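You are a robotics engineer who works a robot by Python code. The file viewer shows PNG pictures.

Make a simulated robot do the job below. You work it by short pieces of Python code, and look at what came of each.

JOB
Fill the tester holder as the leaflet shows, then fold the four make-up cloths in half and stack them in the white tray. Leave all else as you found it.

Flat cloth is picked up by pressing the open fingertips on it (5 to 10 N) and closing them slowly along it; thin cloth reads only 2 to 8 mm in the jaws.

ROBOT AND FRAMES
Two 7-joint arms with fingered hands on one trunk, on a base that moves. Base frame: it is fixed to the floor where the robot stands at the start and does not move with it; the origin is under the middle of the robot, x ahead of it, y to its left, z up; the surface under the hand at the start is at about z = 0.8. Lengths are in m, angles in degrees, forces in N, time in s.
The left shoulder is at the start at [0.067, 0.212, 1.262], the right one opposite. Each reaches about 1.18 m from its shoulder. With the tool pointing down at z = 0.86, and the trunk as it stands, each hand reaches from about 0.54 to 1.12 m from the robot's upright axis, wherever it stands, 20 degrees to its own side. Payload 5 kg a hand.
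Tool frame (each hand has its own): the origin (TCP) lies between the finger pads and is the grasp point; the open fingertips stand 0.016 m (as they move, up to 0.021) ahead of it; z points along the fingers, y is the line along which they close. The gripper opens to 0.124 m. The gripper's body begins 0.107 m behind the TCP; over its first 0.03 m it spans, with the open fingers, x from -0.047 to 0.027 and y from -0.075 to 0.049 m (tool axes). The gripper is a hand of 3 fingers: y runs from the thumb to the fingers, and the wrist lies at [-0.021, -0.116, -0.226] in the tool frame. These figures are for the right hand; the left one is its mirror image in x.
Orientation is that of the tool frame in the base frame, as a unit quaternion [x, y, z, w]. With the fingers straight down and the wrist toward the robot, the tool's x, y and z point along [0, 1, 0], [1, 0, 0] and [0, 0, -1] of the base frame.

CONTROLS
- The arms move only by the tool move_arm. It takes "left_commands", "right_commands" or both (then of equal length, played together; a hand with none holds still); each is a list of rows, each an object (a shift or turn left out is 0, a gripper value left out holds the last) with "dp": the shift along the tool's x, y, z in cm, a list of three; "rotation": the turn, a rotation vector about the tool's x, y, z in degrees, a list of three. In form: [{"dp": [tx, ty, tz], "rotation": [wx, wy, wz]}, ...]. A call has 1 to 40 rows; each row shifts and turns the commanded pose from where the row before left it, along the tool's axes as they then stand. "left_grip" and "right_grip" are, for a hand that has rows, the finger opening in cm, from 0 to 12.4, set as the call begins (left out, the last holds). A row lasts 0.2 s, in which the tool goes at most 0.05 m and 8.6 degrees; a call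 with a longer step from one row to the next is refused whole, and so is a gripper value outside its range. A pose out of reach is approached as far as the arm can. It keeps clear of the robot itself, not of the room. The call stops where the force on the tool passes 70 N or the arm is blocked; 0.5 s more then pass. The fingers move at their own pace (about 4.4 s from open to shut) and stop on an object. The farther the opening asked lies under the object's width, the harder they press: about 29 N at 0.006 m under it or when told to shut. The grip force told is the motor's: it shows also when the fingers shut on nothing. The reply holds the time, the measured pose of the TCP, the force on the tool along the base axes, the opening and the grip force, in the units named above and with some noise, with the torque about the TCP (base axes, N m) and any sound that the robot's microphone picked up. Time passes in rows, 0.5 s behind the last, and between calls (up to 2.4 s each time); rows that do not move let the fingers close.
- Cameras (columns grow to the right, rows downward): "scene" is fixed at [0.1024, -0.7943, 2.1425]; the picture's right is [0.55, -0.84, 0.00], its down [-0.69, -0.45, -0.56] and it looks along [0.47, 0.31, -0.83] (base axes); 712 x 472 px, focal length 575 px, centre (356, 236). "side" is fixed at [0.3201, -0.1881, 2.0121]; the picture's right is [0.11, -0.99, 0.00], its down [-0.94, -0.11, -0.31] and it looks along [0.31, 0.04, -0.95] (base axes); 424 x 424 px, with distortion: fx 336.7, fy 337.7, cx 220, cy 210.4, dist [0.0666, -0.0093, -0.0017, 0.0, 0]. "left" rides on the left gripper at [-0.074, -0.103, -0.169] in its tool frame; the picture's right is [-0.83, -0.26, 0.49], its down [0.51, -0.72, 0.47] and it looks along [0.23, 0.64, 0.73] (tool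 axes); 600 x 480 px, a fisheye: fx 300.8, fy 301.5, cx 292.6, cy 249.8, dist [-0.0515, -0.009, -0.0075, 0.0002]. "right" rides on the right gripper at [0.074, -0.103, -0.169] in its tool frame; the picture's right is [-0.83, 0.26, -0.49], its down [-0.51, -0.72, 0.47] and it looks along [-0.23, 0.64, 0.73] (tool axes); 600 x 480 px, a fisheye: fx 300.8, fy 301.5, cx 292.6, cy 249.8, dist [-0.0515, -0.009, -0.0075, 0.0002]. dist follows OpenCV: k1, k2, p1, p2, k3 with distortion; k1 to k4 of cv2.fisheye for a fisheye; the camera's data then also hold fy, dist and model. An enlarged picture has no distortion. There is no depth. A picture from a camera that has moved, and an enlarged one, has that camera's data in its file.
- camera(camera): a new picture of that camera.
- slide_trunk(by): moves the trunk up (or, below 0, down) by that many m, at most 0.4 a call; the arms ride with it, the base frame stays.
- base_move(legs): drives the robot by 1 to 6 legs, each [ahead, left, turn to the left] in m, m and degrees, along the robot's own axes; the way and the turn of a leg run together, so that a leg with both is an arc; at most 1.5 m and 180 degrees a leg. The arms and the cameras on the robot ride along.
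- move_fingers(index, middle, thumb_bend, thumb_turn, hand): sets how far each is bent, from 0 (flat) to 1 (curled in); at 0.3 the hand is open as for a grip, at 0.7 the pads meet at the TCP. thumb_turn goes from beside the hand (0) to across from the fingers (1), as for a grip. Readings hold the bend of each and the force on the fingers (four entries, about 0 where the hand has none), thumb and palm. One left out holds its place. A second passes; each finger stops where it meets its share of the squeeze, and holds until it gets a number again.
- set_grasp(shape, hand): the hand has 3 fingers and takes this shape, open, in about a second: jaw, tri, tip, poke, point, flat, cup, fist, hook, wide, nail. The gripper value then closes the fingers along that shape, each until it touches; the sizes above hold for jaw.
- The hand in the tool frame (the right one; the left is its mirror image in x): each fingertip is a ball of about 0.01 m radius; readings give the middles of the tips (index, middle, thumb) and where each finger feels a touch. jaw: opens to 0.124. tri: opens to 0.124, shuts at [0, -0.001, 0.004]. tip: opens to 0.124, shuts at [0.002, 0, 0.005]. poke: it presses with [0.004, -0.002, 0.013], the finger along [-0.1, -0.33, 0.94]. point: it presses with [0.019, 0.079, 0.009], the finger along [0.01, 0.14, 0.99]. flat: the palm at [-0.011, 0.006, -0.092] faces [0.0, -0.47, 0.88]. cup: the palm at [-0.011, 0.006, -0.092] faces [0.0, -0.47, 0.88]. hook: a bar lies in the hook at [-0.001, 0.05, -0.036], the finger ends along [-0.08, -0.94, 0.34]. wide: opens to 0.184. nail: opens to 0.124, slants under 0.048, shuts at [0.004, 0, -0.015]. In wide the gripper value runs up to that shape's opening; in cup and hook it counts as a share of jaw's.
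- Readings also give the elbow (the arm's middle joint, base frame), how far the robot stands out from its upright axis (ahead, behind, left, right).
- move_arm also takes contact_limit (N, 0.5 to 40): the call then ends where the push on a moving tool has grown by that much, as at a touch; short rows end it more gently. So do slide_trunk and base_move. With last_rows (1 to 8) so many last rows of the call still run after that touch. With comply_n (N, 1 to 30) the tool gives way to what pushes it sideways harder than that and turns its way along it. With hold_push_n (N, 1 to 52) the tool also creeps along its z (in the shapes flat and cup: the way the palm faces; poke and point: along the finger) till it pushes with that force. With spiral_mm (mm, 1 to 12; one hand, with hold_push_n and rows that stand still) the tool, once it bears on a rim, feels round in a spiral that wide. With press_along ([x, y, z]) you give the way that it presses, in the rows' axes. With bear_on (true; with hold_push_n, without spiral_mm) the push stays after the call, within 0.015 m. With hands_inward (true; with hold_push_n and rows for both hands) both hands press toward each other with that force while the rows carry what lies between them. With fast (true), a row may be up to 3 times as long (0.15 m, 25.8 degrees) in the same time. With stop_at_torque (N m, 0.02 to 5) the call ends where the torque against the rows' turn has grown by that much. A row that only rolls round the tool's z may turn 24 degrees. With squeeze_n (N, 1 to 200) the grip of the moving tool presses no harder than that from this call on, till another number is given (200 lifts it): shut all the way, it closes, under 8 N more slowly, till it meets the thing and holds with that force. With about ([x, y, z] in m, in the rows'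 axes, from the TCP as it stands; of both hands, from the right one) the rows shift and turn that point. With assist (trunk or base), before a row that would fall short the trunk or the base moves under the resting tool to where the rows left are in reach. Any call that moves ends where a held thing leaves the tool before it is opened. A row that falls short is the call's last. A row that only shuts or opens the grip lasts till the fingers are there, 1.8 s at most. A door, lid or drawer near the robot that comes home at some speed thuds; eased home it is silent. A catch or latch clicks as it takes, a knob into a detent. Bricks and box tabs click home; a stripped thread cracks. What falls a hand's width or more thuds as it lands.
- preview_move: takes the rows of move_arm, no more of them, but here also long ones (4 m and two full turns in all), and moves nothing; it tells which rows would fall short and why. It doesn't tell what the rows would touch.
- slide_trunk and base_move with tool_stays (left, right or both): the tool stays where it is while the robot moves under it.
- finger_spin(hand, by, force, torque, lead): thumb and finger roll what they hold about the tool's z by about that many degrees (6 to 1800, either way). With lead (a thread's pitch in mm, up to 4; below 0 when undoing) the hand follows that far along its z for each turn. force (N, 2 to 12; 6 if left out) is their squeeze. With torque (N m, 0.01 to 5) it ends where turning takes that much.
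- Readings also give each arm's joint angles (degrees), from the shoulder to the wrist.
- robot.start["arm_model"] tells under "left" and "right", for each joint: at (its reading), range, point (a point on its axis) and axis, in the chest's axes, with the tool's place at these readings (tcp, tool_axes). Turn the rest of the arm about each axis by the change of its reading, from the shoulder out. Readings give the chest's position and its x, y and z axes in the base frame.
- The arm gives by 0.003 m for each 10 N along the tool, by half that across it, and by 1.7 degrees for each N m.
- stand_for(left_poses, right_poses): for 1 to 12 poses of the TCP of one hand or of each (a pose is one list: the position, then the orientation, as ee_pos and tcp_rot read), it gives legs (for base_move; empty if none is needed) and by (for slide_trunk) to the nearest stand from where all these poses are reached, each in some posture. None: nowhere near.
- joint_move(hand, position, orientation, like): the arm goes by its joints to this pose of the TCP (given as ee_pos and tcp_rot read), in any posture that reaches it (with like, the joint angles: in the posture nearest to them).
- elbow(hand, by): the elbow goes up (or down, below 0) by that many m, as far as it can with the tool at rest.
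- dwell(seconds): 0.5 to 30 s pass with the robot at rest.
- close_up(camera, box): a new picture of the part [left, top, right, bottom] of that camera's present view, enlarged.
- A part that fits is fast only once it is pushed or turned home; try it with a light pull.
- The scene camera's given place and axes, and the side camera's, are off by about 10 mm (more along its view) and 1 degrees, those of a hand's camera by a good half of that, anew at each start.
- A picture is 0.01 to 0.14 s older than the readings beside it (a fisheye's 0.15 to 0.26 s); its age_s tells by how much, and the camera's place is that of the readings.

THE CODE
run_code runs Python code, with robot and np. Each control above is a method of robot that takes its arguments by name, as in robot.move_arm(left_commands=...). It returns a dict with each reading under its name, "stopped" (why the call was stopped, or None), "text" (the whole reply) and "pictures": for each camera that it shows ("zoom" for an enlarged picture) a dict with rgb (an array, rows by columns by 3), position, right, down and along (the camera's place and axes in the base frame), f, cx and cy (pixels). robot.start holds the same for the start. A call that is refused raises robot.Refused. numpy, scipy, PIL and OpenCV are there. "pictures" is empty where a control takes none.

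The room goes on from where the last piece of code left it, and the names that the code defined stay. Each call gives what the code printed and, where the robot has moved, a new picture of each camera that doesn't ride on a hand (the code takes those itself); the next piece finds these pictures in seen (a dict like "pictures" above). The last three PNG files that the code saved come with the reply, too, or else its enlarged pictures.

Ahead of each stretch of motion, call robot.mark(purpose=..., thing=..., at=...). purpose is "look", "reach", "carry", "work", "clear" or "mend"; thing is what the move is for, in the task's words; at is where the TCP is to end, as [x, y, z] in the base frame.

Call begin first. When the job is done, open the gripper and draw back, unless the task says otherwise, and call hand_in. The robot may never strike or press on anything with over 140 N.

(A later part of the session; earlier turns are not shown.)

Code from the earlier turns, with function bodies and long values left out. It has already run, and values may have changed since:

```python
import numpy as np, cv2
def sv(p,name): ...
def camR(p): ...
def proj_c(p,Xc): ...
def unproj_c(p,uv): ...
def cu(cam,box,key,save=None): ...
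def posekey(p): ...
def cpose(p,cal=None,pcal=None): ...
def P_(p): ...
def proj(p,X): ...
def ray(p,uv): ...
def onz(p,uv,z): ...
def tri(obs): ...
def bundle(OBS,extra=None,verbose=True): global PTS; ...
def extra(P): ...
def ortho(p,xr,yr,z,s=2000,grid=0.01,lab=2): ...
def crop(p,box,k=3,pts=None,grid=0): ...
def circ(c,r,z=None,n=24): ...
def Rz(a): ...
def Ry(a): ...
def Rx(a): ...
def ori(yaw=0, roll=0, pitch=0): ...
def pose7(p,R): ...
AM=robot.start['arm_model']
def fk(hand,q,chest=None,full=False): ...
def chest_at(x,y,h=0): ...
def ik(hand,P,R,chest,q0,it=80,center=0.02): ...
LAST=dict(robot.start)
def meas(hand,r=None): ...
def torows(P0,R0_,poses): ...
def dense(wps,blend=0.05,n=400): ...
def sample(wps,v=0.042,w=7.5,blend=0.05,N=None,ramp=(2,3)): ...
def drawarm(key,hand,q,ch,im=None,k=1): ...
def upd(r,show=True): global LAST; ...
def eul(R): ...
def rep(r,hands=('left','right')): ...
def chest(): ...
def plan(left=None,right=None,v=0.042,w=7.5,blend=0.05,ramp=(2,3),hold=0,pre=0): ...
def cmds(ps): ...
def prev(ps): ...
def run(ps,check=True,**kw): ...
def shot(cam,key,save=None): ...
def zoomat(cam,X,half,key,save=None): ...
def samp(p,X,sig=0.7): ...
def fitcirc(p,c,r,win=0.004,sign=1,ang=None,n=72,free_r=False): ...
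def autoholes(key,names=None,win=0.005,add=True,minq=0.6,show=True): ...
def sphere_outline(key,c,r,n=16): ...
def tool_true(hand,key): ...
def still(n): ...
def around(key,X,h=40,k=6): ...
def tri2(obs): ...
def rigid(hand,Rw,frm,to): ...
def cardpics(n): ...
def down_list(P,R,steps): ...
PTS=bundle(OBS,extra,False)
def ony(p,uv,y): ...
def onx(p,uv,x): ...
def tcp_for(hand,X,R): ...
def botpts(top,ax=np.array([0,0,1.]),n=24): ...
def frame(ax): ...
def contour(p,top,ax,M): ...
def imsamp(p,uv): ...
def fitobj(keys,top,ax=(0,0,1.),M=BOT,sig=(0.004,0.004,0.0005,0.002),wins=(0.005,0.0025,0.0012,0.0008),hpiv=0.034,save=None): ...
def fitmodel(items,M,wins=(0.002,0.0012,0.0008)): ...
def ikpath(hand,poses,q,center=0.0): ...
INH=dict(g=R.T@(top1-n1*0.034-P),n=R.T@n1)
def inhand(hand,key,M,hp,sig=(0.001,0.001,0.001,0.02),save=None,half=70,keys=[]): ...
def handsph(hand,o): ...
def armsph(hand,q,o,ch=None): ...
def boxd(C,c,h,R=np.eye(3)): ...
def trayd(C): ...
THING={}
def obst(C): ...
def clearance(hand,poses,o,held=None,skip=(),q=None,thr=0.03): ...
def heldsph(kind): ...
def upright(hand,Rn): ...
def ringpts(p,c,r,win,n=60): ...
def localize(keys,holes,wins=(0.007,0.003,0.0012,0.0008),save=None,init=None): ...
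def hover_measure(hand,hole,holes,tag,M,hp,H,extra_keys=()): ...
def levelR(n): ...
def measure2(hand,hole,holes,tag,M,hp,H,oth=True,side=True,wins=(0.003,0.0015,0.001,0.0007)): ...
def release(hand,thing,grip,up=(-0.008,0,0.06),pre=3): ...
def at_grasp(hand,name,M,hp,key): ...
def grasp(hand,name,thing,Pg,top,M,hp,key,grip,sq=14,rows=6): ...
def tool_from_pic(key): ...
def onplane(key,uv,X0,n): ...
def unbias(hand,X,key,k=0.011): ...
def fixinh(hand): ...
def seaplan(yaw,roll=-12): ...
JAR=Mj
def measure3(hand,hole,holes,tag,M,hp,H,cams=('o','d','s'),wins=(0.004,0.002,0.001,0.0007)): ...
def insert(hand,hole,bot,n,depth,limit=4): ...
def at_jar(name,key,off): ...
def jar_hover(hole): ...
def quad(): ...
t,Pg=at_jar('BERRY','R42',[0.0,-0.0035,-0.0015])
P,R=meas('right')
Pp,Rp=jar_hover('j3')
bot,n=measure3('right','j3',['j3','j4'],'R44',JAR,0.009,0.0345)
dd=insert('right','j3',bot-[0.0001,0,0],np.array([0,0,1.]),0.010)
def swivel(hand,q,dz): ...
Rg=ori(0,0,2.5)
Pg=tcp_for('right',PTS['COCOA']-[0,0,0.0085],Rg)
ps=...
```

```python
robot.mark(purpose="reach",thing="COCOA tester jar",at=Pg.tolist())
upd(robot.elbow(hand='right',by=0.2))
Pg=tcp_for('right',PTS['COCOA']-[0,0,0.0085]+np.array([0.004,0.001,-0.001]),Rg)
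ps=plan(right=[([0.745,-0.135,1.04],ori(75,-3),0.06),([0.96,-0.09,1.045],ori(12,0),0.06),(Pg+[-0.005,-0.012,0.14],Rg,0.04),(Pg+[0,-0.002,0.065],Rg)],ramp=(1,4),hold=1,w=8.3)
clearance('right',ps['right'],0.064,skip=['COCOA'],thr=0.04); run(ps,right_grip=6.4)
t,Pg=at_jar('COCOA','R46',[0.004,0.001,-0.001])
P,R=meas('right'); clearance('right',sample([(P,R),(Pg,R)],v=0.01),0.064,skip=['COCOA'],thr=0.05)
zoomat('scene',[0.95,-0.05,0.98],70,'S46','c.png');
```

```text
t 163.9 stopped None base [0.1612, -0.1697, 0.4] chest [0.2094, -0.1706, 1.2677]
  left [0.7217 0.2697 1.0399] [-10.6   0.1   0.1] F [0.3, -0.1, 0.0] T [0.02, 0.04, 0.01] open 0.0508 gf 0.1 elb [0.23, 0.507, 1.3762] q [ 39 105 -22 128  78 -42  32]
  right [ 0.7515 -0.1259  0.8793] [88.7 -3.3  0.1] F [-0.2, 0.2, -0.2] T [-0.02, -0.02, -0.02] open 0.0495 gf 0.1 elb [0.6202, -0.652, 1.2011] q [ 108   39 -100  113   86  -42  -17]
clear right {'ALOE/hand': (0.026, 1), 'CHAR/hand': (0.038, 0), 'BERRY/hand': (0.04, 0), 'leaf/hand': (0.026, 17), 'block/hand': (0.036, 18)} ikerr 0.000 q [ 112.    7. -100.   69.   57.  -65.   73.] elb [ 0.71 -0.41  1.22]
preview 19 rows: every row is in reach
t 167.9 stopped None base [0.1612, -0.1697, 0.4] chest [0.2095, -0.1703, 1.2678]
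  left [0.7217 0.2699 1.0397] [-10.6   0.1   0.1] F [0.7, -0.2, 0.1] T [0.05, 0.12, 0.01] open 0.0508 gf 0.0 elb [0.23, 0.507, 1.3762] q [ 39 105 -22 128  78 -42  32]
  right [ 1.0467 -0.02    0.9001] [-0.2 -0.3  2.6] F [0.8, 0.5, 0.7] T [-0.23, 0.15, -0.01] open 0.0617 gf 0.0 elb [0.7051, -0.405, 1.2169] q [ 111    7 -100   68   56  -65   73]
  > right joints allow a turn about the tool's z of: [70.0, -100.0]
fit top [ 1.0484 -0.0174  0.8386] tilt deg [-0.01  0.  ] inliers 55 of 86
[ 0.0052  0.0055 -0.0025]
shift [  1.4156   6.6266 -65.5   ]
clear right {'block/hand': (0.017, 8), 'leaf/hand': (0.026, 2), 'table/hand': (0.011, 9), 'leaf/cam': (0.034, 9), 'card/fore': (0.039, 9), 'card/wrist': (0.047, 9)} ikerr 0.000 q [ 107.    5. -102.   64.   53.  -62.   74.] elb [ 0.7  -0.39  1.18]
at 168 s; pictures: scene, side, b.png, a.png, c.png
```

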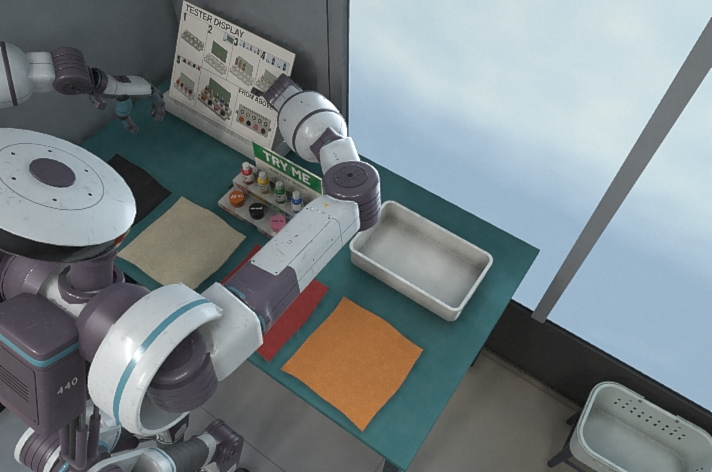

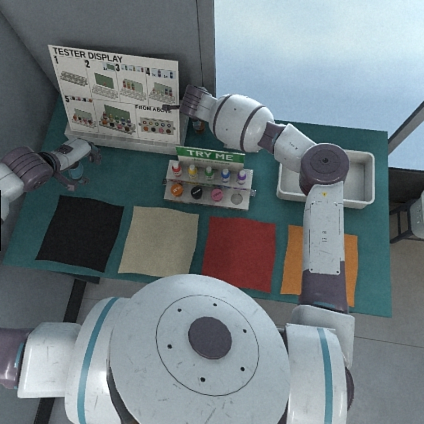

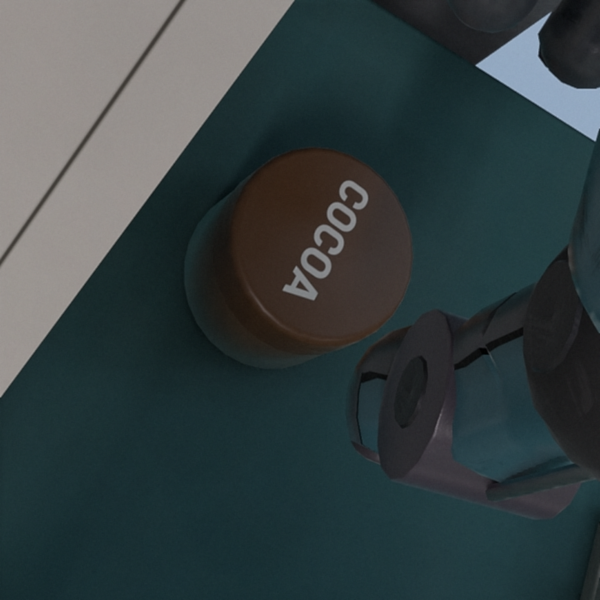

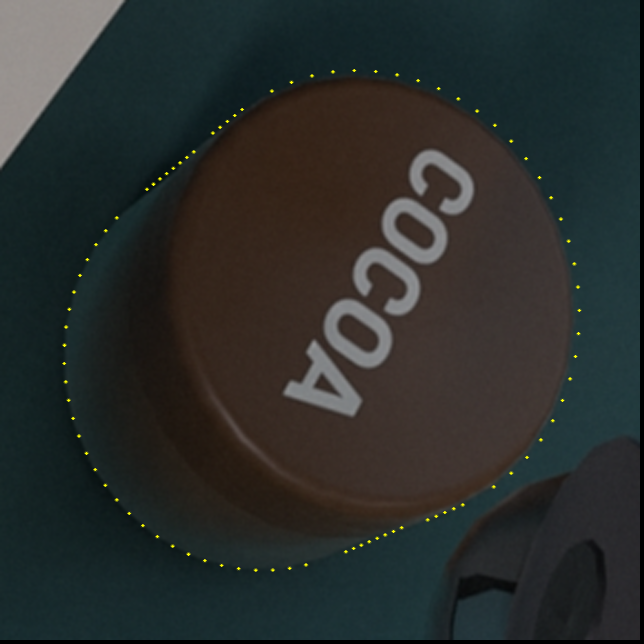

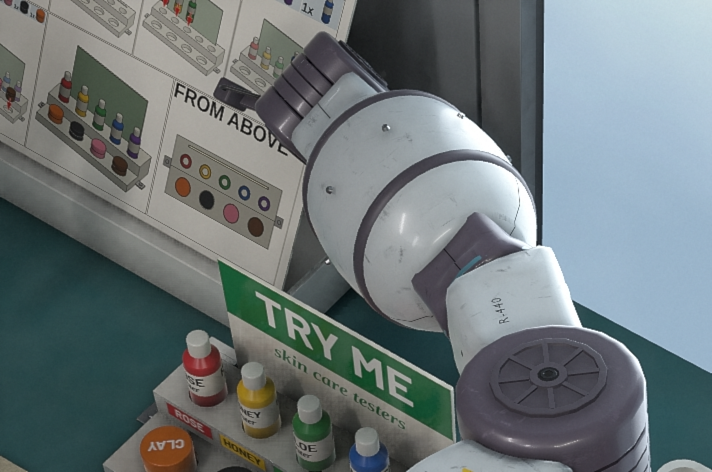

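```python
P,R=meas('right'); Pg2=Pg+[0,-0.0005,0.001]
ps={'right':[(np.r_[(P+(Pg2-P)*min(1,(i+1)/3))[:2],z],R) for i,z in enumerate(np.linspace(P[2],Pg2[2],14)[1:])]}
r=run(ps,check=False,contact_limit=4); assert r['stopped'] is None
t,Pg=at_jar('COCOA','R47',t-PTS['COCOA'])
```

```text
t 170.9 stopped None base [0.1612, -0.1697, 0.4] chest [0.2096, -0.1703, 1.2672]
  left [0.7217 0.2699 1.0397] [-10.6   0.1   0.1] F [0.4, -0.1, 0.3] T [0.03, 0.08, 0.02] open 0.0508 gf 0.1 elb [0.23, 0.507, 1.3762] q [ 39 105 -22 128  78 -42  32]
  right [ 1.0478 -0.0141  0.835 ] [-0.2 -0.3  2.6] F [0.1, -0.1, 0.0] T [0.01, 0.01, 0.0] open 0.0617 gf 0.1 elb [0.7011, -0.3881, 1.1789] q [ 107    5 -101   64   53  -62   74]
  > right joints allow a turn about the tool's z of: [70.0, -90.0]
fit top [ 1.0476 -0.023   0.8389] tilt deg [0. 0.] inliers 20 of 35
[ 0.0044 -0.0001 -0.0022]
shift [-0.5065 -4.891  -0.1526]
at 171 s; pictures: scene, side, b.png, a.png
```

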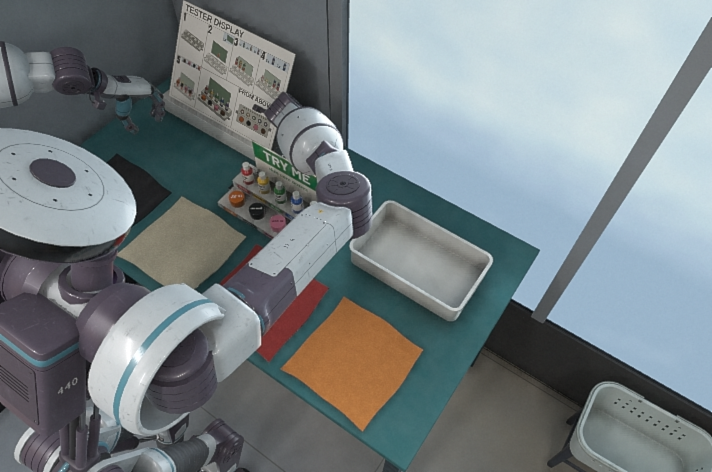

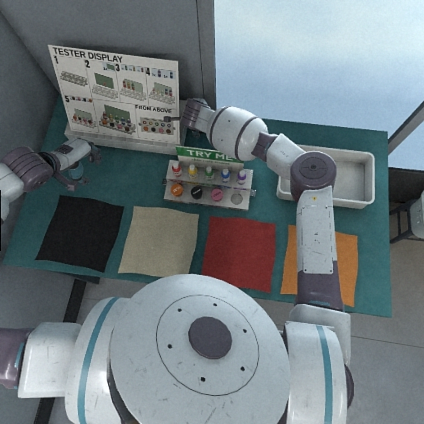

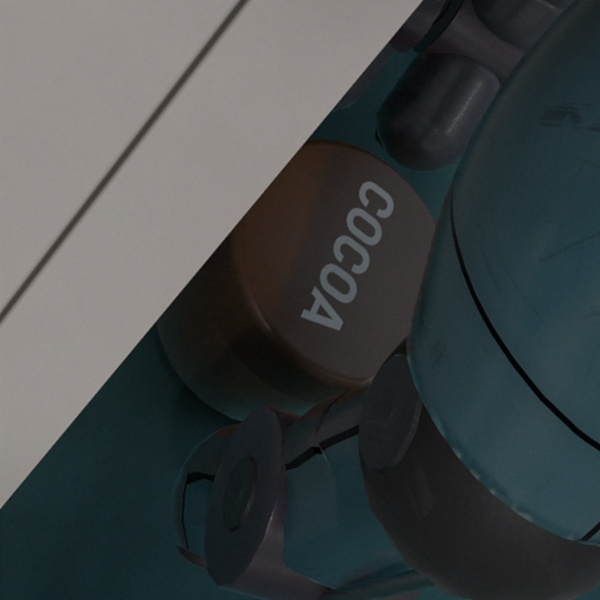

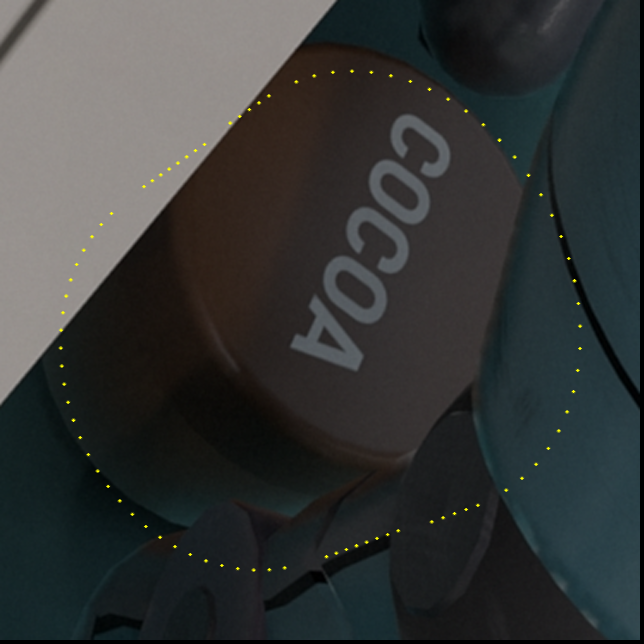

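```python
ta=onz('R47',(346,254),0.8386); tb=onz('R46',(324,241),0.8386); print(ta,tb,tri([('R47',(346,254)),('R46',(324,241))]))
t=(ta+tb)/2; P,R=meas('right'); Pg=tcp_for('right',t-[0,0,0.0085],R); print((Pg-P)*1000); assert np.linalg.norm(Pg-P)<0.004
robot.mark(purpose="reach",thing="COCOA tester jar",at=Pg.tolist())
run({'right':[(Pg,R)]*7},check=False,squeeze_n=14,right_grip=2.8); print(LAST['right_finger forces']); THING.pop('COCOA')
assert 0.033<LAST['right_opening']<0.046
P,R=meas('right'); INH.update(g=np.array([-0.0042,-0.001,0.0045]),n=R.T@np.array([0,0,1.]))
Rp=upright('right',ori(88.8,0)); Pp=PTS['j4']+[0,0,0.0255+0.007]-Rp@INH['g']-np.array([-0.002,-0.0015,0.0015]); print(Pp,eul(Rp))
ps=plan(right=[(P+[0,-0.003,0.06],R,0.02),([1.02,-0.05,1.0],R,0.04),([0.93,-0.11,1.06],ori(20,0),0.04),([0.745,-0.2,1.06],ori(80,0),0.06),(Pp+[-0.008,-0.006,0.04],Rp,0.02),(Pp,Rp)],ramp=(2,5),hold=2,w=8.3)
clearance('right',ps['right'],0.04,heldsph('j')); prev(ps)
```

```text
[ 1.0491 -0.0178  0.8386] [ 1.0474 -0.0161  0.8386] [ 1.043  -0.0131  0.8487]
[ 0.1719  1.1617 -0.4049]
t 172.4 stopped None base [0.1612, -0.1697, 0.4] chest [0.2095, -0.1704, 1.2672]
  left [0.7217 0.2698 1.0398] [-10.6   0.1  -0.1] F [0.4, -0.2, 0.3] T [0.04, 0.09, 0.02] open 0.0508 gf 0.1 elb [0.23, 0.507, 1.3762] q [ 39 105 -22 128  78 -42  32]
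  right [ 1.048  -0.0125  0.8352] [-0.2 -0.3  2.6] F [0.0, -0.2, -0.1] T [0.02, -0.04, 0.01] open 0.0388 gf 9.3 elb [0.701, -0.387, 1.1789] q [ 107    5 -101   64   53  -62   74]
  > left_mean force: [0.23, -0.07, 0.12]
  > right_mean force: [0.14, -0.14, -0.01]
  > right_touch: [[0.0041, 0.0195, 0.0051], [-0.0128, 0.0209, 0.0054], [-0.0023, -0.0208, 0.0033]]
  > right joints allow a turn about the tool's z of: [60.0, -90.0]
[3.6, 4.1, 0.1, 0.1, 7.3, 0.1]
[ 0.7559 -0.1966  0.8595] [88.8074 -0.3277  2.5924]
clear right {'block/hand': (0.017, 0), 'block/held': (0.021, 0), 'leaf/hand': (0.024, 1), 'table/hand': (0.026, 0), 'table/held': (0.013, 0), 'SEA/hand': (0.019, 21), 'IRIS/held': (0.023, 21), 'holderU/held': (0.012, 21), 'holderU/hand': (0.012, 23), 'holderL/held': (0.006, 21), 'BERRY/hand': (0.011, 21), 'holderL/hand': (0.019, 23), 'IRIS/hand': (0.028, 23), 'BERRY/held': (0.029, 21)} ikerr 0.000 q [105.  45. -98. 112.  92. -46. -27.] elb [ 0.59 -0.69  1.19]
preview 24 rows: every row is in reach
at 172 s; pictures: scene, side
```

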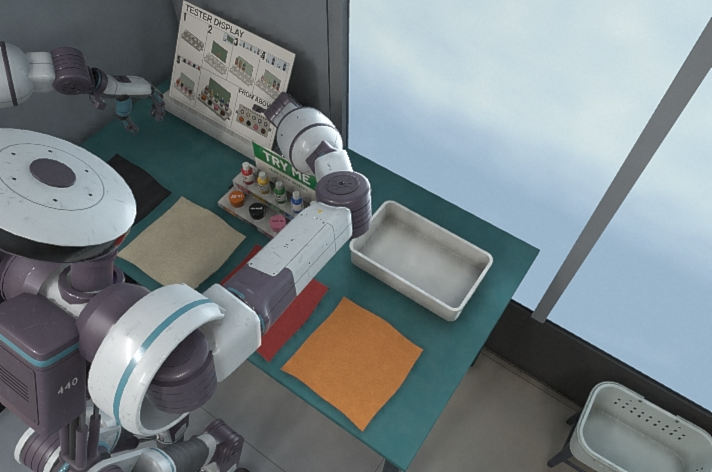

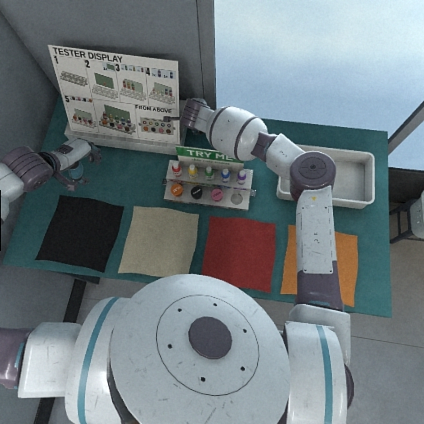

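```python
robot.mark(purpose="carry",thing="COCOA tester jar",at=(Pp-[0,0,0.017]).tolist())
run(ps,check=False)
bot,n=measure3('right','j4',['j4'],'R48',JAR,0.009,0.0345,wins=(0.005,0.003,0.0015,0.001,0.0007)); quad()
```

```text
t 177.3 stopped None base [0.1612, -0.1697, 0.4] chest [0.2091, -0.1704, 1.2681]
  left [0.7217 0.2698 1.0398] [-10.6   0.1  -0.1] F [0.5, -0.2, 0.2] T [0.03, 0.09, 0.02] open 0.0508 gf 0.1 elb [0.23, 0.507, 1.377] q [ 39 105 -22 128  78 -42  32]
  right [ 0.7562 -0.1979  0.8588] [89.  -0.   2.2] F [-1.1, -0.4, -1.1] T [0.25, -0.14, -0.1] open 0.0354 gf 9.6 elb [0.5849, -0.694, 1.1841] q [104  45 -98 111  93 -47 -28]
  > left_mean force: [0.41, -0.17, 0.19]
  > right_mean force: [-0.87, -0.59, -1.14]
  > right_touch: [[0.0037, 0.0201, 0.0061], [-0.0127, 0.0206, 0.0052], [-0.0026, -0.0207, 0.0041]]
  > right joints allow a turn about the tool's z of: [170.0, -170.0]
localize [-2.4 -1.1  1.9] [ 0.   -0.09  0.01] inliers 51 of 70
tool true - told [-2.2 -1.1  2. ]
fit top [ 0.76   -0.2007  0.8639] tilt deg [ 0.29 -0.44] inliers 196 of 268
bottom - hole (mm) [ 1.74 -1.02  5.3 ] in hand [-5.9 -1.3  6. ]
at 177 s; pictures: scene, side, b.png, a.png
```

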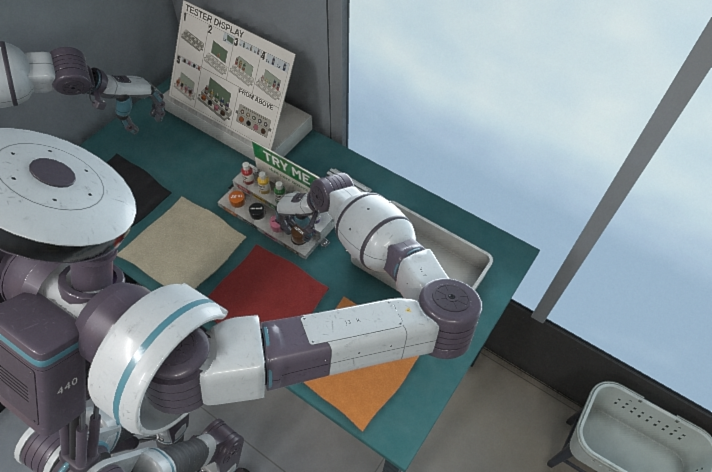

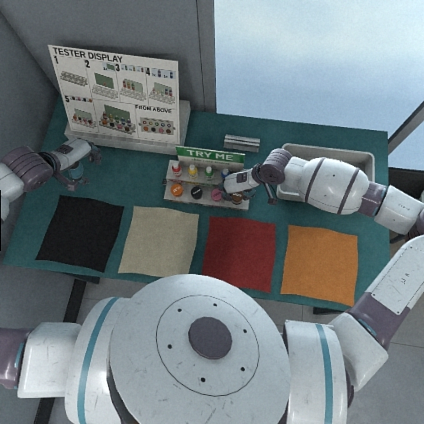

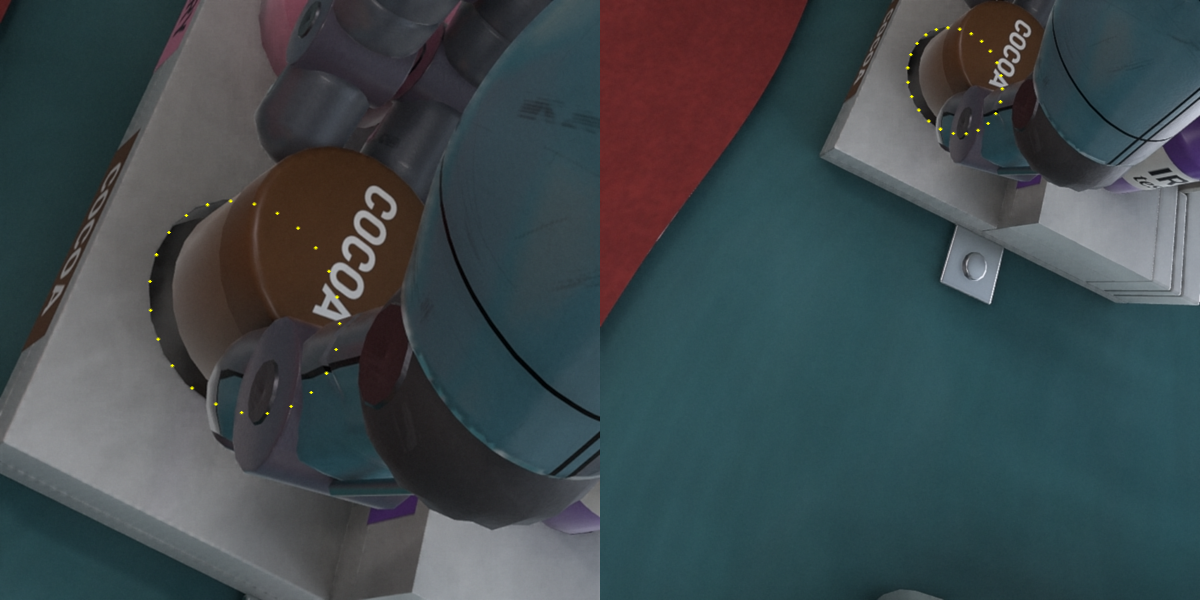

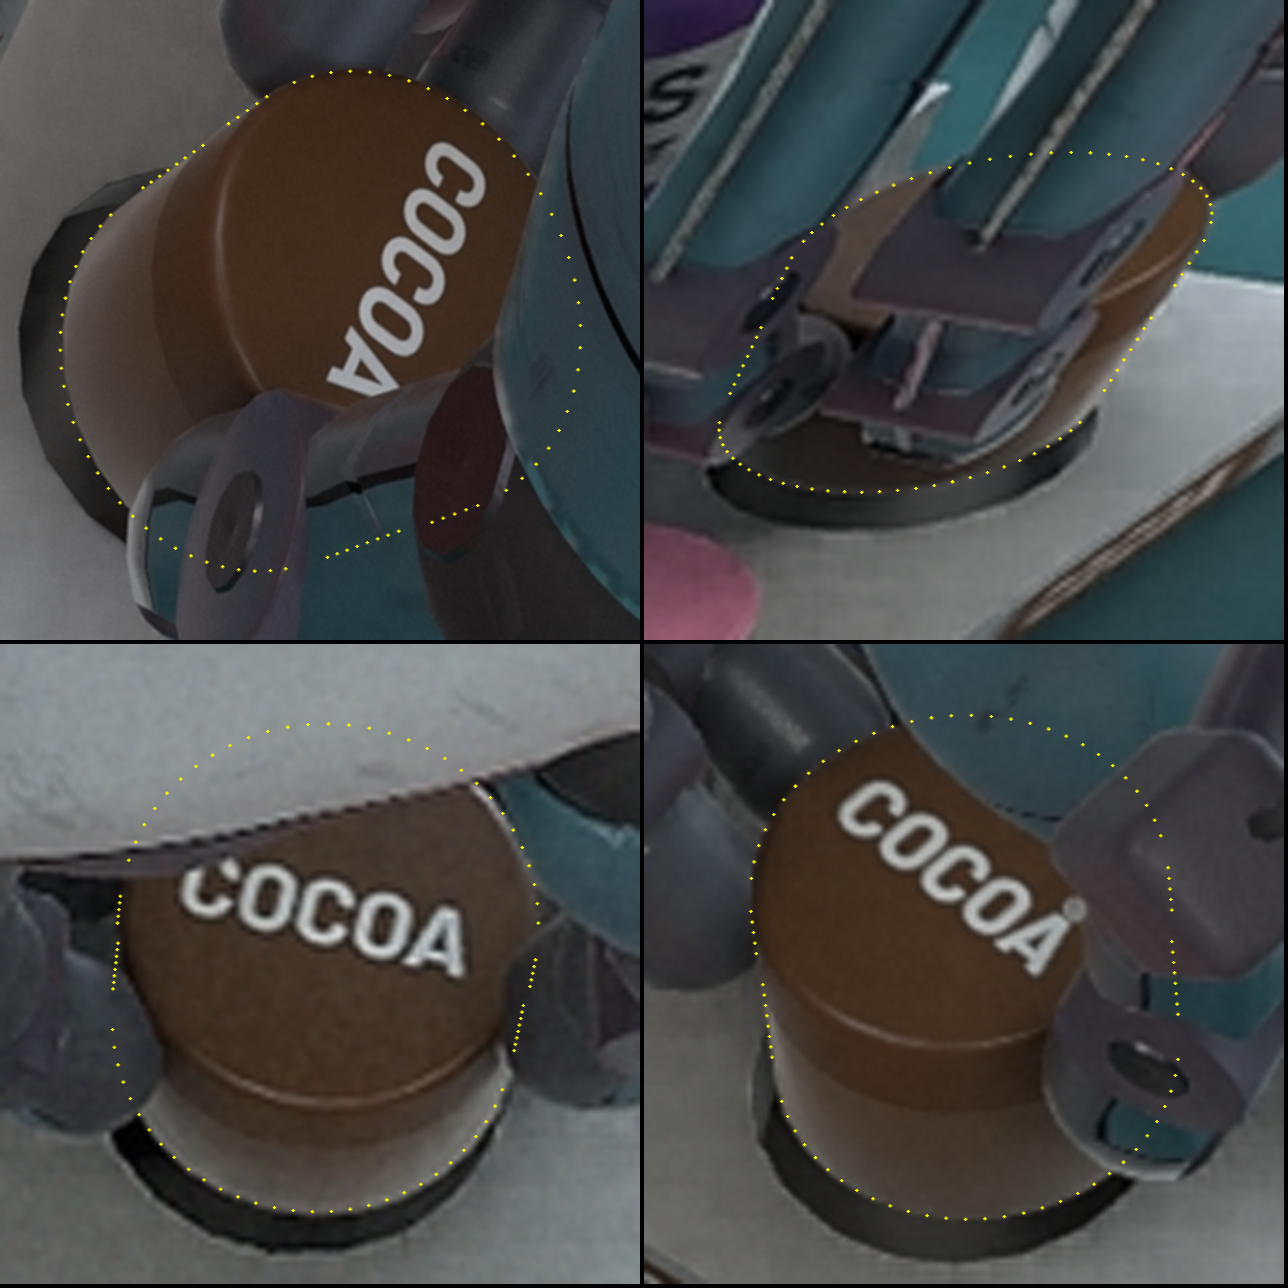

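```python
dd=insert('right','j4',bot-[0.0001,0,0],np.array([0,0,1.]),0.010)
zoomat('right',PTS['j4']+[0,0,0.01],70,'R49','a.png')
p=cu('side',[25,180,200,290],'D49a','b.png'); p=cu('side',[190,195,370,320],'D49b','c.png')
```

```text
t 180.5 stopped stopped in row 13 (right hand): the force on the tool changed by as much as was asked; the commanded pose now lies on the row's line, as far along as the tool got base [0.1613, -0.1697, 0.4] chest [0.2091, -0.1704, 1.268]
  left [0.7216 0.2698 1.0397] [-10.6   0.1   0.1] F [0.3, -0.1, 0.2] T [0.02, 0.05, 0.02] open 0.0508 gf 0.1 elb [0.23, 0.507, 1.377] q [ 39 105 -22 128  78 -42  32]
  right [ 0.7547 -0.1965  0.8431] [89.  -0.1  2.2] F [0.2, -0.4, 0.5] T [0.01, 0.0, 0.0] open 0.0364 gf 12.1 elb [0.5849, -0.692, 1.1739] q [103  45 -98 111  91 -46 -28]
  > right_touch: [[0.004, 0.0197, 0.0047], [-0.0139, 0.0217, 0.0059], [-0.0026, -0.0212, 0.0049]]
  > right joints allow a turn about the tool's z of: [170.0, -170.0]
  > stopped in row 13 (right hand): the force on the tool changed by as much as was asked; the commanded pose now lies on the row's line, as far along as the tool got
cmd xy [-1.6  1. ] went [ -1.5   1.4 -15.7] depth in hole 10.4 mm
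at 181 s; pictures: scene, side, a.png, b.png, c.png
```

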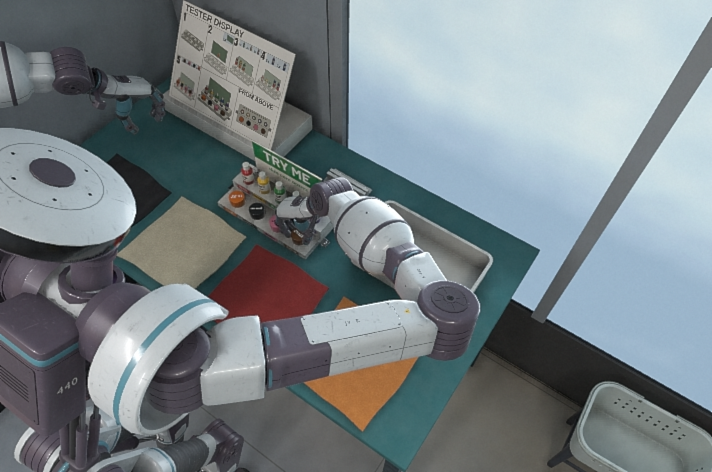

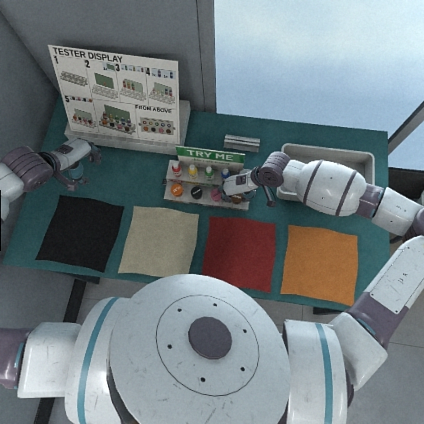

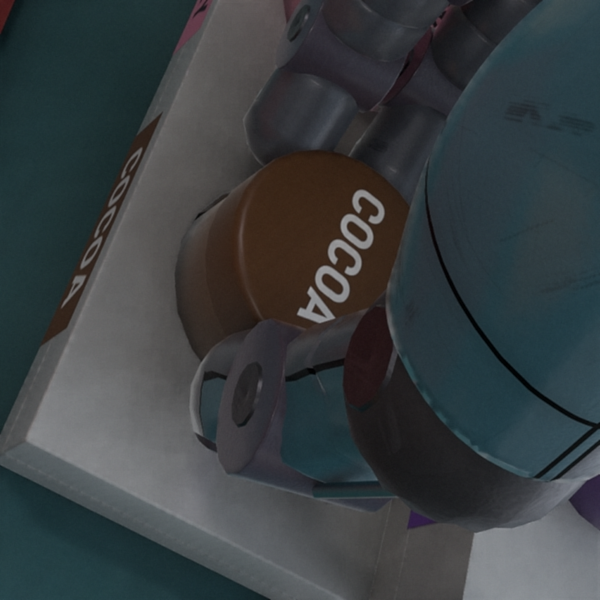

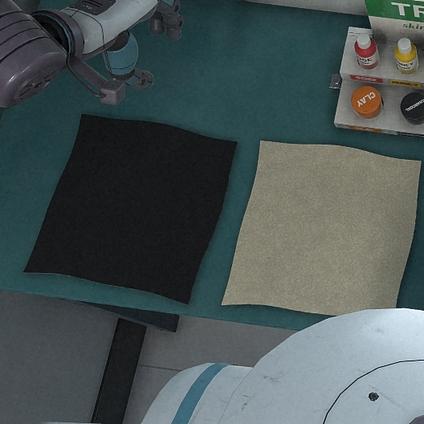

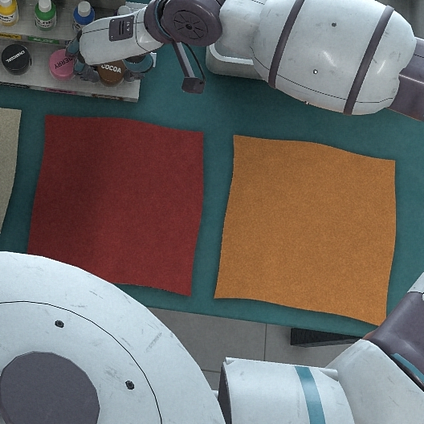

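```python
THING['COCOA']=(PTS['j4']+[0,0,0.0245],0.022)
ZC=0.809
CL={}
CL['black']=dict(zip(['FL','FR','NR','NL'],onz('D49a',[(81,115),(237,142),(189,303),(24,271)],ZC)))
CL['beige']=dict(FL=onz('D49a',(260,141),ZC),FR=onz('D49a',(421,161),ZC),NR=onz('D0r',(181,288),ZC),NL=onz('D49a',(222,305),ZC))
CL['red']=dict(FL=onz('D49b',(46,115),ZC),FR=onz('D49b',(204,132),ZC),NR=onz('D49b',(191,296),ZC),NL=onz('D0r',(211,293),ZC))
CL['orange']=dict(zip(['FL','FR','NR','NL'],onz('D49b',[(234,135),(395,160),(384,324),(215,298)],ZC)))
for k,c in CL.items():
    C=np.mean(list(c.values()),0); u=(c['FL']+c['NL']-c['FR']-c['NR'])/2; w=(c['FL']+c['FR']-c['NL']-c['NR'])/2
    print(k,{a:b[:2].round(4).tolist() for a,b in c.items()},C,'yaw',np.degrees(np.arctan2(-u[0],u[1])).round(1),np.linalg.norm(u).round(4),np.linalg.norm(w).round(4))
print('left wall',onz('side0',[(53,423),(70,340),(84,284)],0.0),onz('scene0',[(88,328),(110,308)],0.0))
sv(np.vstack([ortho('D49a',(0.40,0.73),(-0.1,0.5),ZC,1700,0.02,2),ortho('D49b',(0.40,0.73),(-0.68,-0.08),ZC,1700,0.02,2)]),'a.png')
p=cu('side',[0,200,150,424],'Dw','b.png'); p=cu('scene',[0,150,240,400],'Sw','c.png')
```

```text
black {'FL': [0.7034, 0.4633], 'FR': [0.6867, 0.2163], 'NR': [0.44, 0.2365], 'NL': [0.4588, 0.4839]} [0.5722 0.35   0.809 ] yaw -4.1 0.2479 0.2465
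beige {'FL': [0.6921, 0.1818], 'FR': [0.6874, -0.0657], 'NR': [0.4372, -0.0571], 'NL': [0.4424, 0.189]} [0.5648 0.062  0.809 ] yaw -1.1 0.2468 0.2501
red {'FL': [0.6836, -0.1054], 'FR': [0.6832, -0.3529], 'NR': [0.4328, -0.3489], 'NL': [0.4349, -0.1022]} [ 0.5586 -0.2273  0.809 ] yaw -0.3 0.2471 0.2496
orange {'FL': [0.6835, -0.3995], 'FR': [0.6709, -0.6472], 'NR': [0.4242, -0.6282], 'NL': [0.4339, -0.3838]} [ 0.5531 -0.5147  0.809 ] yaw -2.6 0.2463 0.2487
left wall [[-0.2451  0.6043  0.    ]
 [ 0.1398  0.6237  0.    ]
 [ 0.4404  0.6222  0.    ]] [[0.3419 0.6239 0.    ]
 [0.4542 0.6177 0.    ]]
at 181 s; pictures: a.png, b.png, c.png
```

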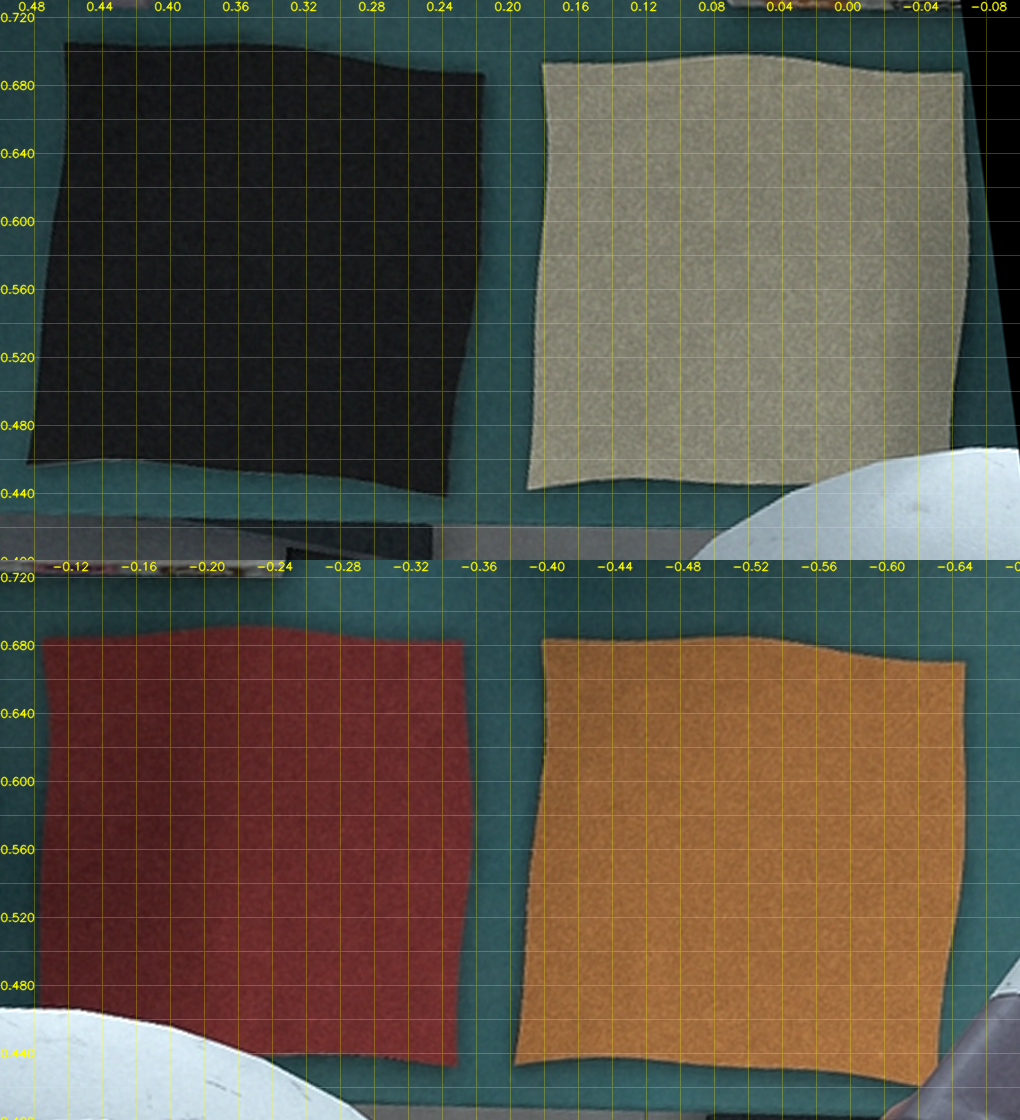

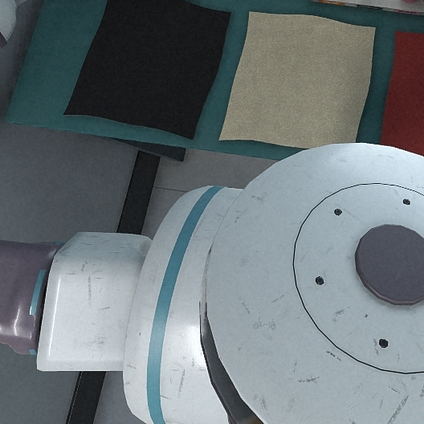

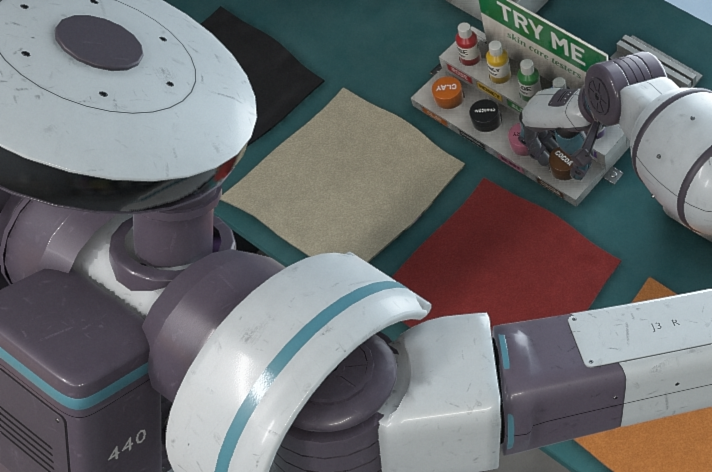

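```python
CC={k:(np.mean(list(c.values()),0),) for k,c in CL.items()}
CC={'black':(np.array([0.5745,0.349]),-4.2),'beige':(np.array([0.568,0.0605]),-1.2),'red':(np.array([0.5615,-0.229]),-0.3),'orange':(np.array([0.556,-0.5165]),-2.8)}
HS=0.098; HY=8
def pair(c,yaw,z,pitch=0,hs=None,hy=None):
    hs=HS if hs is None else hs; hy=HY if hy is None else hy
    u=Rz(yaw)@np.array([0,1.,0]); C=np.array([c[0],c[1],z])
    return dict(left=(C+u*hs,Rz(yaw)@Ry(-pitch)@ori(-hy) if False else ori(yaw-hy,0,pitch)),right=(C-u*hs,ori(yaw+hy,0,pitch)))
def sim(stands,order,q0,base0,verbose=True):
    q={h:np.array(q0[h],float) for h in q0}; base=np.array(base0,float); out=[]
    def step(tag,wps):
        ch=chest_at(*base); worst=dict(wall=9,arms=9,err=0,lim=999,env=9)
        S={h:[fk(h,q[h],ch)]+[w[h] for w in wps] for h in q}; N=max(len(sample(S[h])) for h in q); ps={h:sample(S[h],N=N) for h in q}
        for i in range(N):
            A={}
            for h in q:
                q[h],e,a,pt=ik(h,*ps[h][i],ch,q[h],it=8,center=0); A[h]=armsph(h,q[h],0.02,ch); rg=np.array(AM[h]['range'])
                worst['err']=max(worst['err'],e); worst['lim']=min(worst['lim'],(q[h]-rg[:,0]).min(),(rg[:,1]-q[h]).min())
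                m=np.array([n_ not in('hand',) for n_ in A[h][2]]); worst['env']=min(worst['env'],min((d[m]-A[h][1][m]).min() for d in obst(A[h][0]).values()))
            worst['wall']=min(worst['wall'],(0.625-A['left'][0][:,1]-A['left'][1]).min())
            worst['arms']=min(worst['arms'],(np.linalg.norm(A['left'][0][:,None]-A['right'][0][None],axis=2)-A['left'][1][:,None]-A['right'][1][None]).min())
        if verbose: print(tag,base,{k:round(float(v),3) for k,v in worst.items()},'L',q['left'].round().astype(int),fk('left',q['left'],ch,True)[3][3].round(2),'R',q['right'].round().astype(int),fk('right',q['right'],ch,True)[3][3].round(2))
    for name in order:
        c,yaw=CC[name]; base=np.array(stands[name],float)
        step(name,[pair(c,yaw,0.93),pair(c,yaw,0.825)]); step(' lift',[pair(c,yaw,1.03)])
        base=np.array(stands['tray'],float)
        step(' tray',[pair([0.81,-0.51],-1.5,1.03),pair([0.81,-0.51],-1.5,0.94),pair([0.905,-0.512],-1.5,0.835)]); step(' up',[pair([0.89,-0.512],-1.5,1.0)])
    return q
q0={h:LAST[h+'_joint angles'] for h in('left','right')}
P,R=meas('right'); q0['right']=ik('right',P+[-0.02,0,0.13],R,chest(),q0['right'],center=0)[0]
sim(dict(beige=(-0.02,-0.17,15),black=(0.02,-0.10,30),red=(-0.03,-0.35,0),orange=(-0.03,-0.35,0),tray=(-0.03,-0.35,0)),['beige','black','red','orange'],q0,(0.16,-0.17,0.4));
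```

```text
beige [-0.02 -0.17 15.  ] {'wall': 0.034, 'arms': 0.038, 'err': 0.0, 'lim': 13.877, 'env': 0.078} L [ 51  44 -37 118  38 -72  24] [0.08 0.41 0.95] R [ 97  36 -99 123  30 -89 102] [ 0.54 -0.5   1.13]
 lift [-0.02 -0.17 15.  ] {'wall': 0.129, 'arms': 0.038, 'err': 0.0, 'lim': 13.935, 'env': 0.082} L [ 68  44 -32 125  52 -91  28] [0.16 0.43 1.02] R [111  37 -86 130  51 -99  97] [ 0.56 -0.5   1.23]
 tray [-0.03 -0.35  0.  ] {'wall': 0.386, 'arms': 0.027, 'err': 0.0, 'lim': 14.608, 'env': 0.097} L [ 81   7 -52  63  25 -68  33] [ 0.45 -0.11  1.01] R [ 99  41 -89  73  59 -46  37] [ 0.41 -0.85  1.16]
 up [-0.03 -0.35  0.  ] {'wall': 0.65, 'arms': 0.038, 'err': 0.0, 'lim': 30.388, 'env': 0.109} L [ 89   9 -49  73  30 -83  34] [ 0.48 -0.09  1.07] R [110  45 -86  82  66 -58  36] [ 0.4  -0.88  1.23]
black [ 0.02 -0.1  30.  ] {'wall': 0.041, 'arms': 0.036, 'err': 0.0, 'lim': 11.826, 'env': 0.107} L [ 62  42 -40  98  59 -65  -8] [0.04 0.5  0.98] R [ 97  24 -96 111  36 -99 114] [ 0.63 -0.18  1.11]
 lift [ 0.02 -0.1  30.  ] {'wall': 0.02, 'arms': 0.038, 'err': 0.0, 'lim': 4.06, 'env': 0.112} L [ 77  43 -36 104  67 -82  -1] [0.08 0.54 1.06] R [ 109   25  -84  117   52 -111  110] [ 0.65 -0.17  1.22]
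 tray [-0.03 -0.35  0.  ] {'wall': 0.393, 'arms': 0.009, 'err': 0.0, 'lim': 5.883, 'env': 0.097} L [ 83   8 -55  63  27 -67  35] [ 0.45 -0.1   1.02] R [ 98  41 -86  73  59 -47  36] [ 0.41 -0.85  1.15]
 up [-0.03 -0.35  0.  ] {'wall': 0.642, 'arms': 0.038, 'err': 0.0, 'lim': 31.321, 'env': 0.109} L [ 90  10 -51  73  32 -82  35] [ 0.48 -0.08  1.08] R [108  45 -83  82  65 -59  35] [ 0.4  -0.88  1.22]
red [-0.03 -0.35  0.  ] {'wall': 0.306, 'arms': 0.038, 'err': 0.0, 'lim': 11.963, 'env': 0.13} L [ 47  56 -41 128  30 -73  48] [0.17 0.25 1.01] R [ 94  34 -96 123  28 -82  87] [ 0.42 -0.8   1.11]
 lift [-0.03 -0.35  0.  ] {'wall': 0.304, 'arms': 0.038, 'err': 0.0, 'lim': 8.513, 'env': 0.136} L [ 66  56 -33 135  50 -92  48] [0.24 0.25 1.07] R [108  35 -83 130  50 -93  84] [ 0.45 -0.8   1.21]
 tray [-0.03 -0.35  0.  ] {'wall': 0.318, 'arms': 0.038, 'err': 0.0, 'lim': 9.635, 'env': 0.097} L [ 84   9 -57  63  29 -66  36] [ 0.45 -0.1   1.03] R [ 97  41 -85  73  58 -48  36] [ 0.4  -0.85  1.15]
 up [-0.03 -0.35  0.  ] {'wall': 0.636, 'arms': 0.038, 'err': 0.0, 'lim': 31.947, 'env': 0.109} L [ 91  10 -53  73  34 -81  37] [ 0.48 -0.08  1.09] R [107  45 -82  82  64 -60  35] [ 0.4  -0.88  1.22]
orange [-0.03 -0.35  0.  ] {'wall': 0.523, 'arms': 0.038, 'err': 0.0, 'lim': 11.345, 'env': 0.055} L [ 65  25 -65 120  16 -92  61] [0.34 0.03 0.93] R [ 88  71 -91 129  30 -58  71] [ 0.21 -1.    1.17]
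 lift [-0.03 -0.35  0.  ] {'wall': 0.524, 'arms': 0.038, 'err': 0.0, 'lim': 2.385, 'env': 0.058} L [  79   19  -54  127   31 -113   60] [ 0.42 -0.01  1.01] R [105  75 -80 136  57 -72  60] [ 0.19 -1.01  1.24]
 tray [-0.03 -0.35  0.  ] {'wall': 0.567, 'arms': 0.038, 'err': 0.0, 'lim': 3.624, 'env': 0.097} L [ 83   8 -56  63  28 -67  36] [ 0.45 -0.1   1.03] R [ 97  41 -85  73  58 -48  36] [ 0.4  -0.85  1.15]
 up [-0.03 -0.35  0.  ] {'wall': 0.638, 'arms': 0.038, 'err': 0.0, 'lim': 31.724, 'env': 0.109} L [ 91  10 -52  73  33 -81  36] [ 0.48 -0.08  1.09] R [107  45 -81  82  64 -60  35] [ 0.4  -0.88  1.22]
at 181 s; pictures: none, as the robot has not moved
```

```python
P,R=meas('right')
robot.mark(purpose="clear",thing="COCOA tester jar",at=[0.725,-0.2,0.95])
ps=plan(right=[(P+[0,0,0.03],R,0.012),([0.725,-0.2,0.95],ori(75,0))],pre=3,v=0.035,ramp=(2,2))
clearance('right',ps['right'],0.05,skip=['COCOA']); run(ps,right_grip=4.9)
def leg_to(x,y,h):
    bx,by,bh=LAST['robot x, y, heading']; d=Rz(-bh)[:2,:2]@np.array([x-bx,y-by]); th=np.radians(h-bh)
    M=np.eye(2) if abs(th)<1e-4 else np.array([[np.sin(th),np.cos(th)-1],[1-np.cos(th),np.sin(th)]])/th
    a=np.linalg.solve(M,d); return [float(a[0]),float(a[1]),float(h-bh)]
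p=pair(*CC['beige'],0.823)
robot.mark(purpose="reach",thing="beige make-up cloth",at=p['right'][0].tolist())
upd(robot.base_move(legs=[leg_to(-0.02,-0.20,15)]))
zoomat('scene',PTS['b3']+[-0.02,0,0.03],52,'S50','a.png'); zoomat('side',PTS['b3']+[-0.02,0,0.03],48,'D50','b.png');
```

```text
clear right {'holderU/hand': (0.011, 0), 'holderL/hand': (0.002, 0), 'table/hand': (0.02, 2), 'SEA/hand': (0.021, 4), 'IRIS/hand': (0.02, 0), 'BERRY/hand': (0.0, 0)} ikerr 0.000 q [110.  51. -95. 124.  83. -47.  -2.] elb [ 0.56 -0.73  1.22]
preview 9 rows: every row is in reach
t 183.6 stopped None base [0.1612, -0.1697, 0.4] chest [0.2089, -0.1705, 1.2681]
  left [0.7216 0.2698 1.04  ] [-10.6   0.1  -0.1] F [0.3, -0.4, 0.4] T [0.08, 0.08, 0.04] open 0.0508 gf 0.0 elb [0.23, 0.507, 1.377] q [ 39 105 -22 128  78 -42  32]
  right [ 0.7246 -0.1997  0.9501] [74.9  0.2  0.1] F [0.0, 0.0, 0.0] T [-0.01, 0.02, 0.01] open 0.0508 gf 0.2 elb [0.5581, -0.7279, 1.2212] q [109  51 -94 124  83 -48  -2]
  > right joints allow a turn about the tool's z of: [150.0, -180.0]
t 185.7 stopped None base [-0.0192, -0.1982, 15.0] chest [0.0285, -0.1874, 1.2682]
  left [0.4128 0.368  1.0399] [ 4.2  0.2 -0. ] F [0.2, -0.1, 0.0] T [0.02, 0.04, 0.02] open 0.0508 gf 0.1 elb [-0.1229, 0.4731, 1.3771] q [ 39 105 -22 128  78 -42  32]
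  right [ 0.5345 -0.0852  0.9497] [89.7 -0.2  0.1] F [0.1, 0.5, -0.2] T [-0.08, 0.03, 0.02] open 0.0508 gf 0.1 elb [0.5069, -0.6389, 1.221] q [109  51 -94 124  82 -48  -2]
at 186 s; pictures: scene, side, a.png, b.png
```

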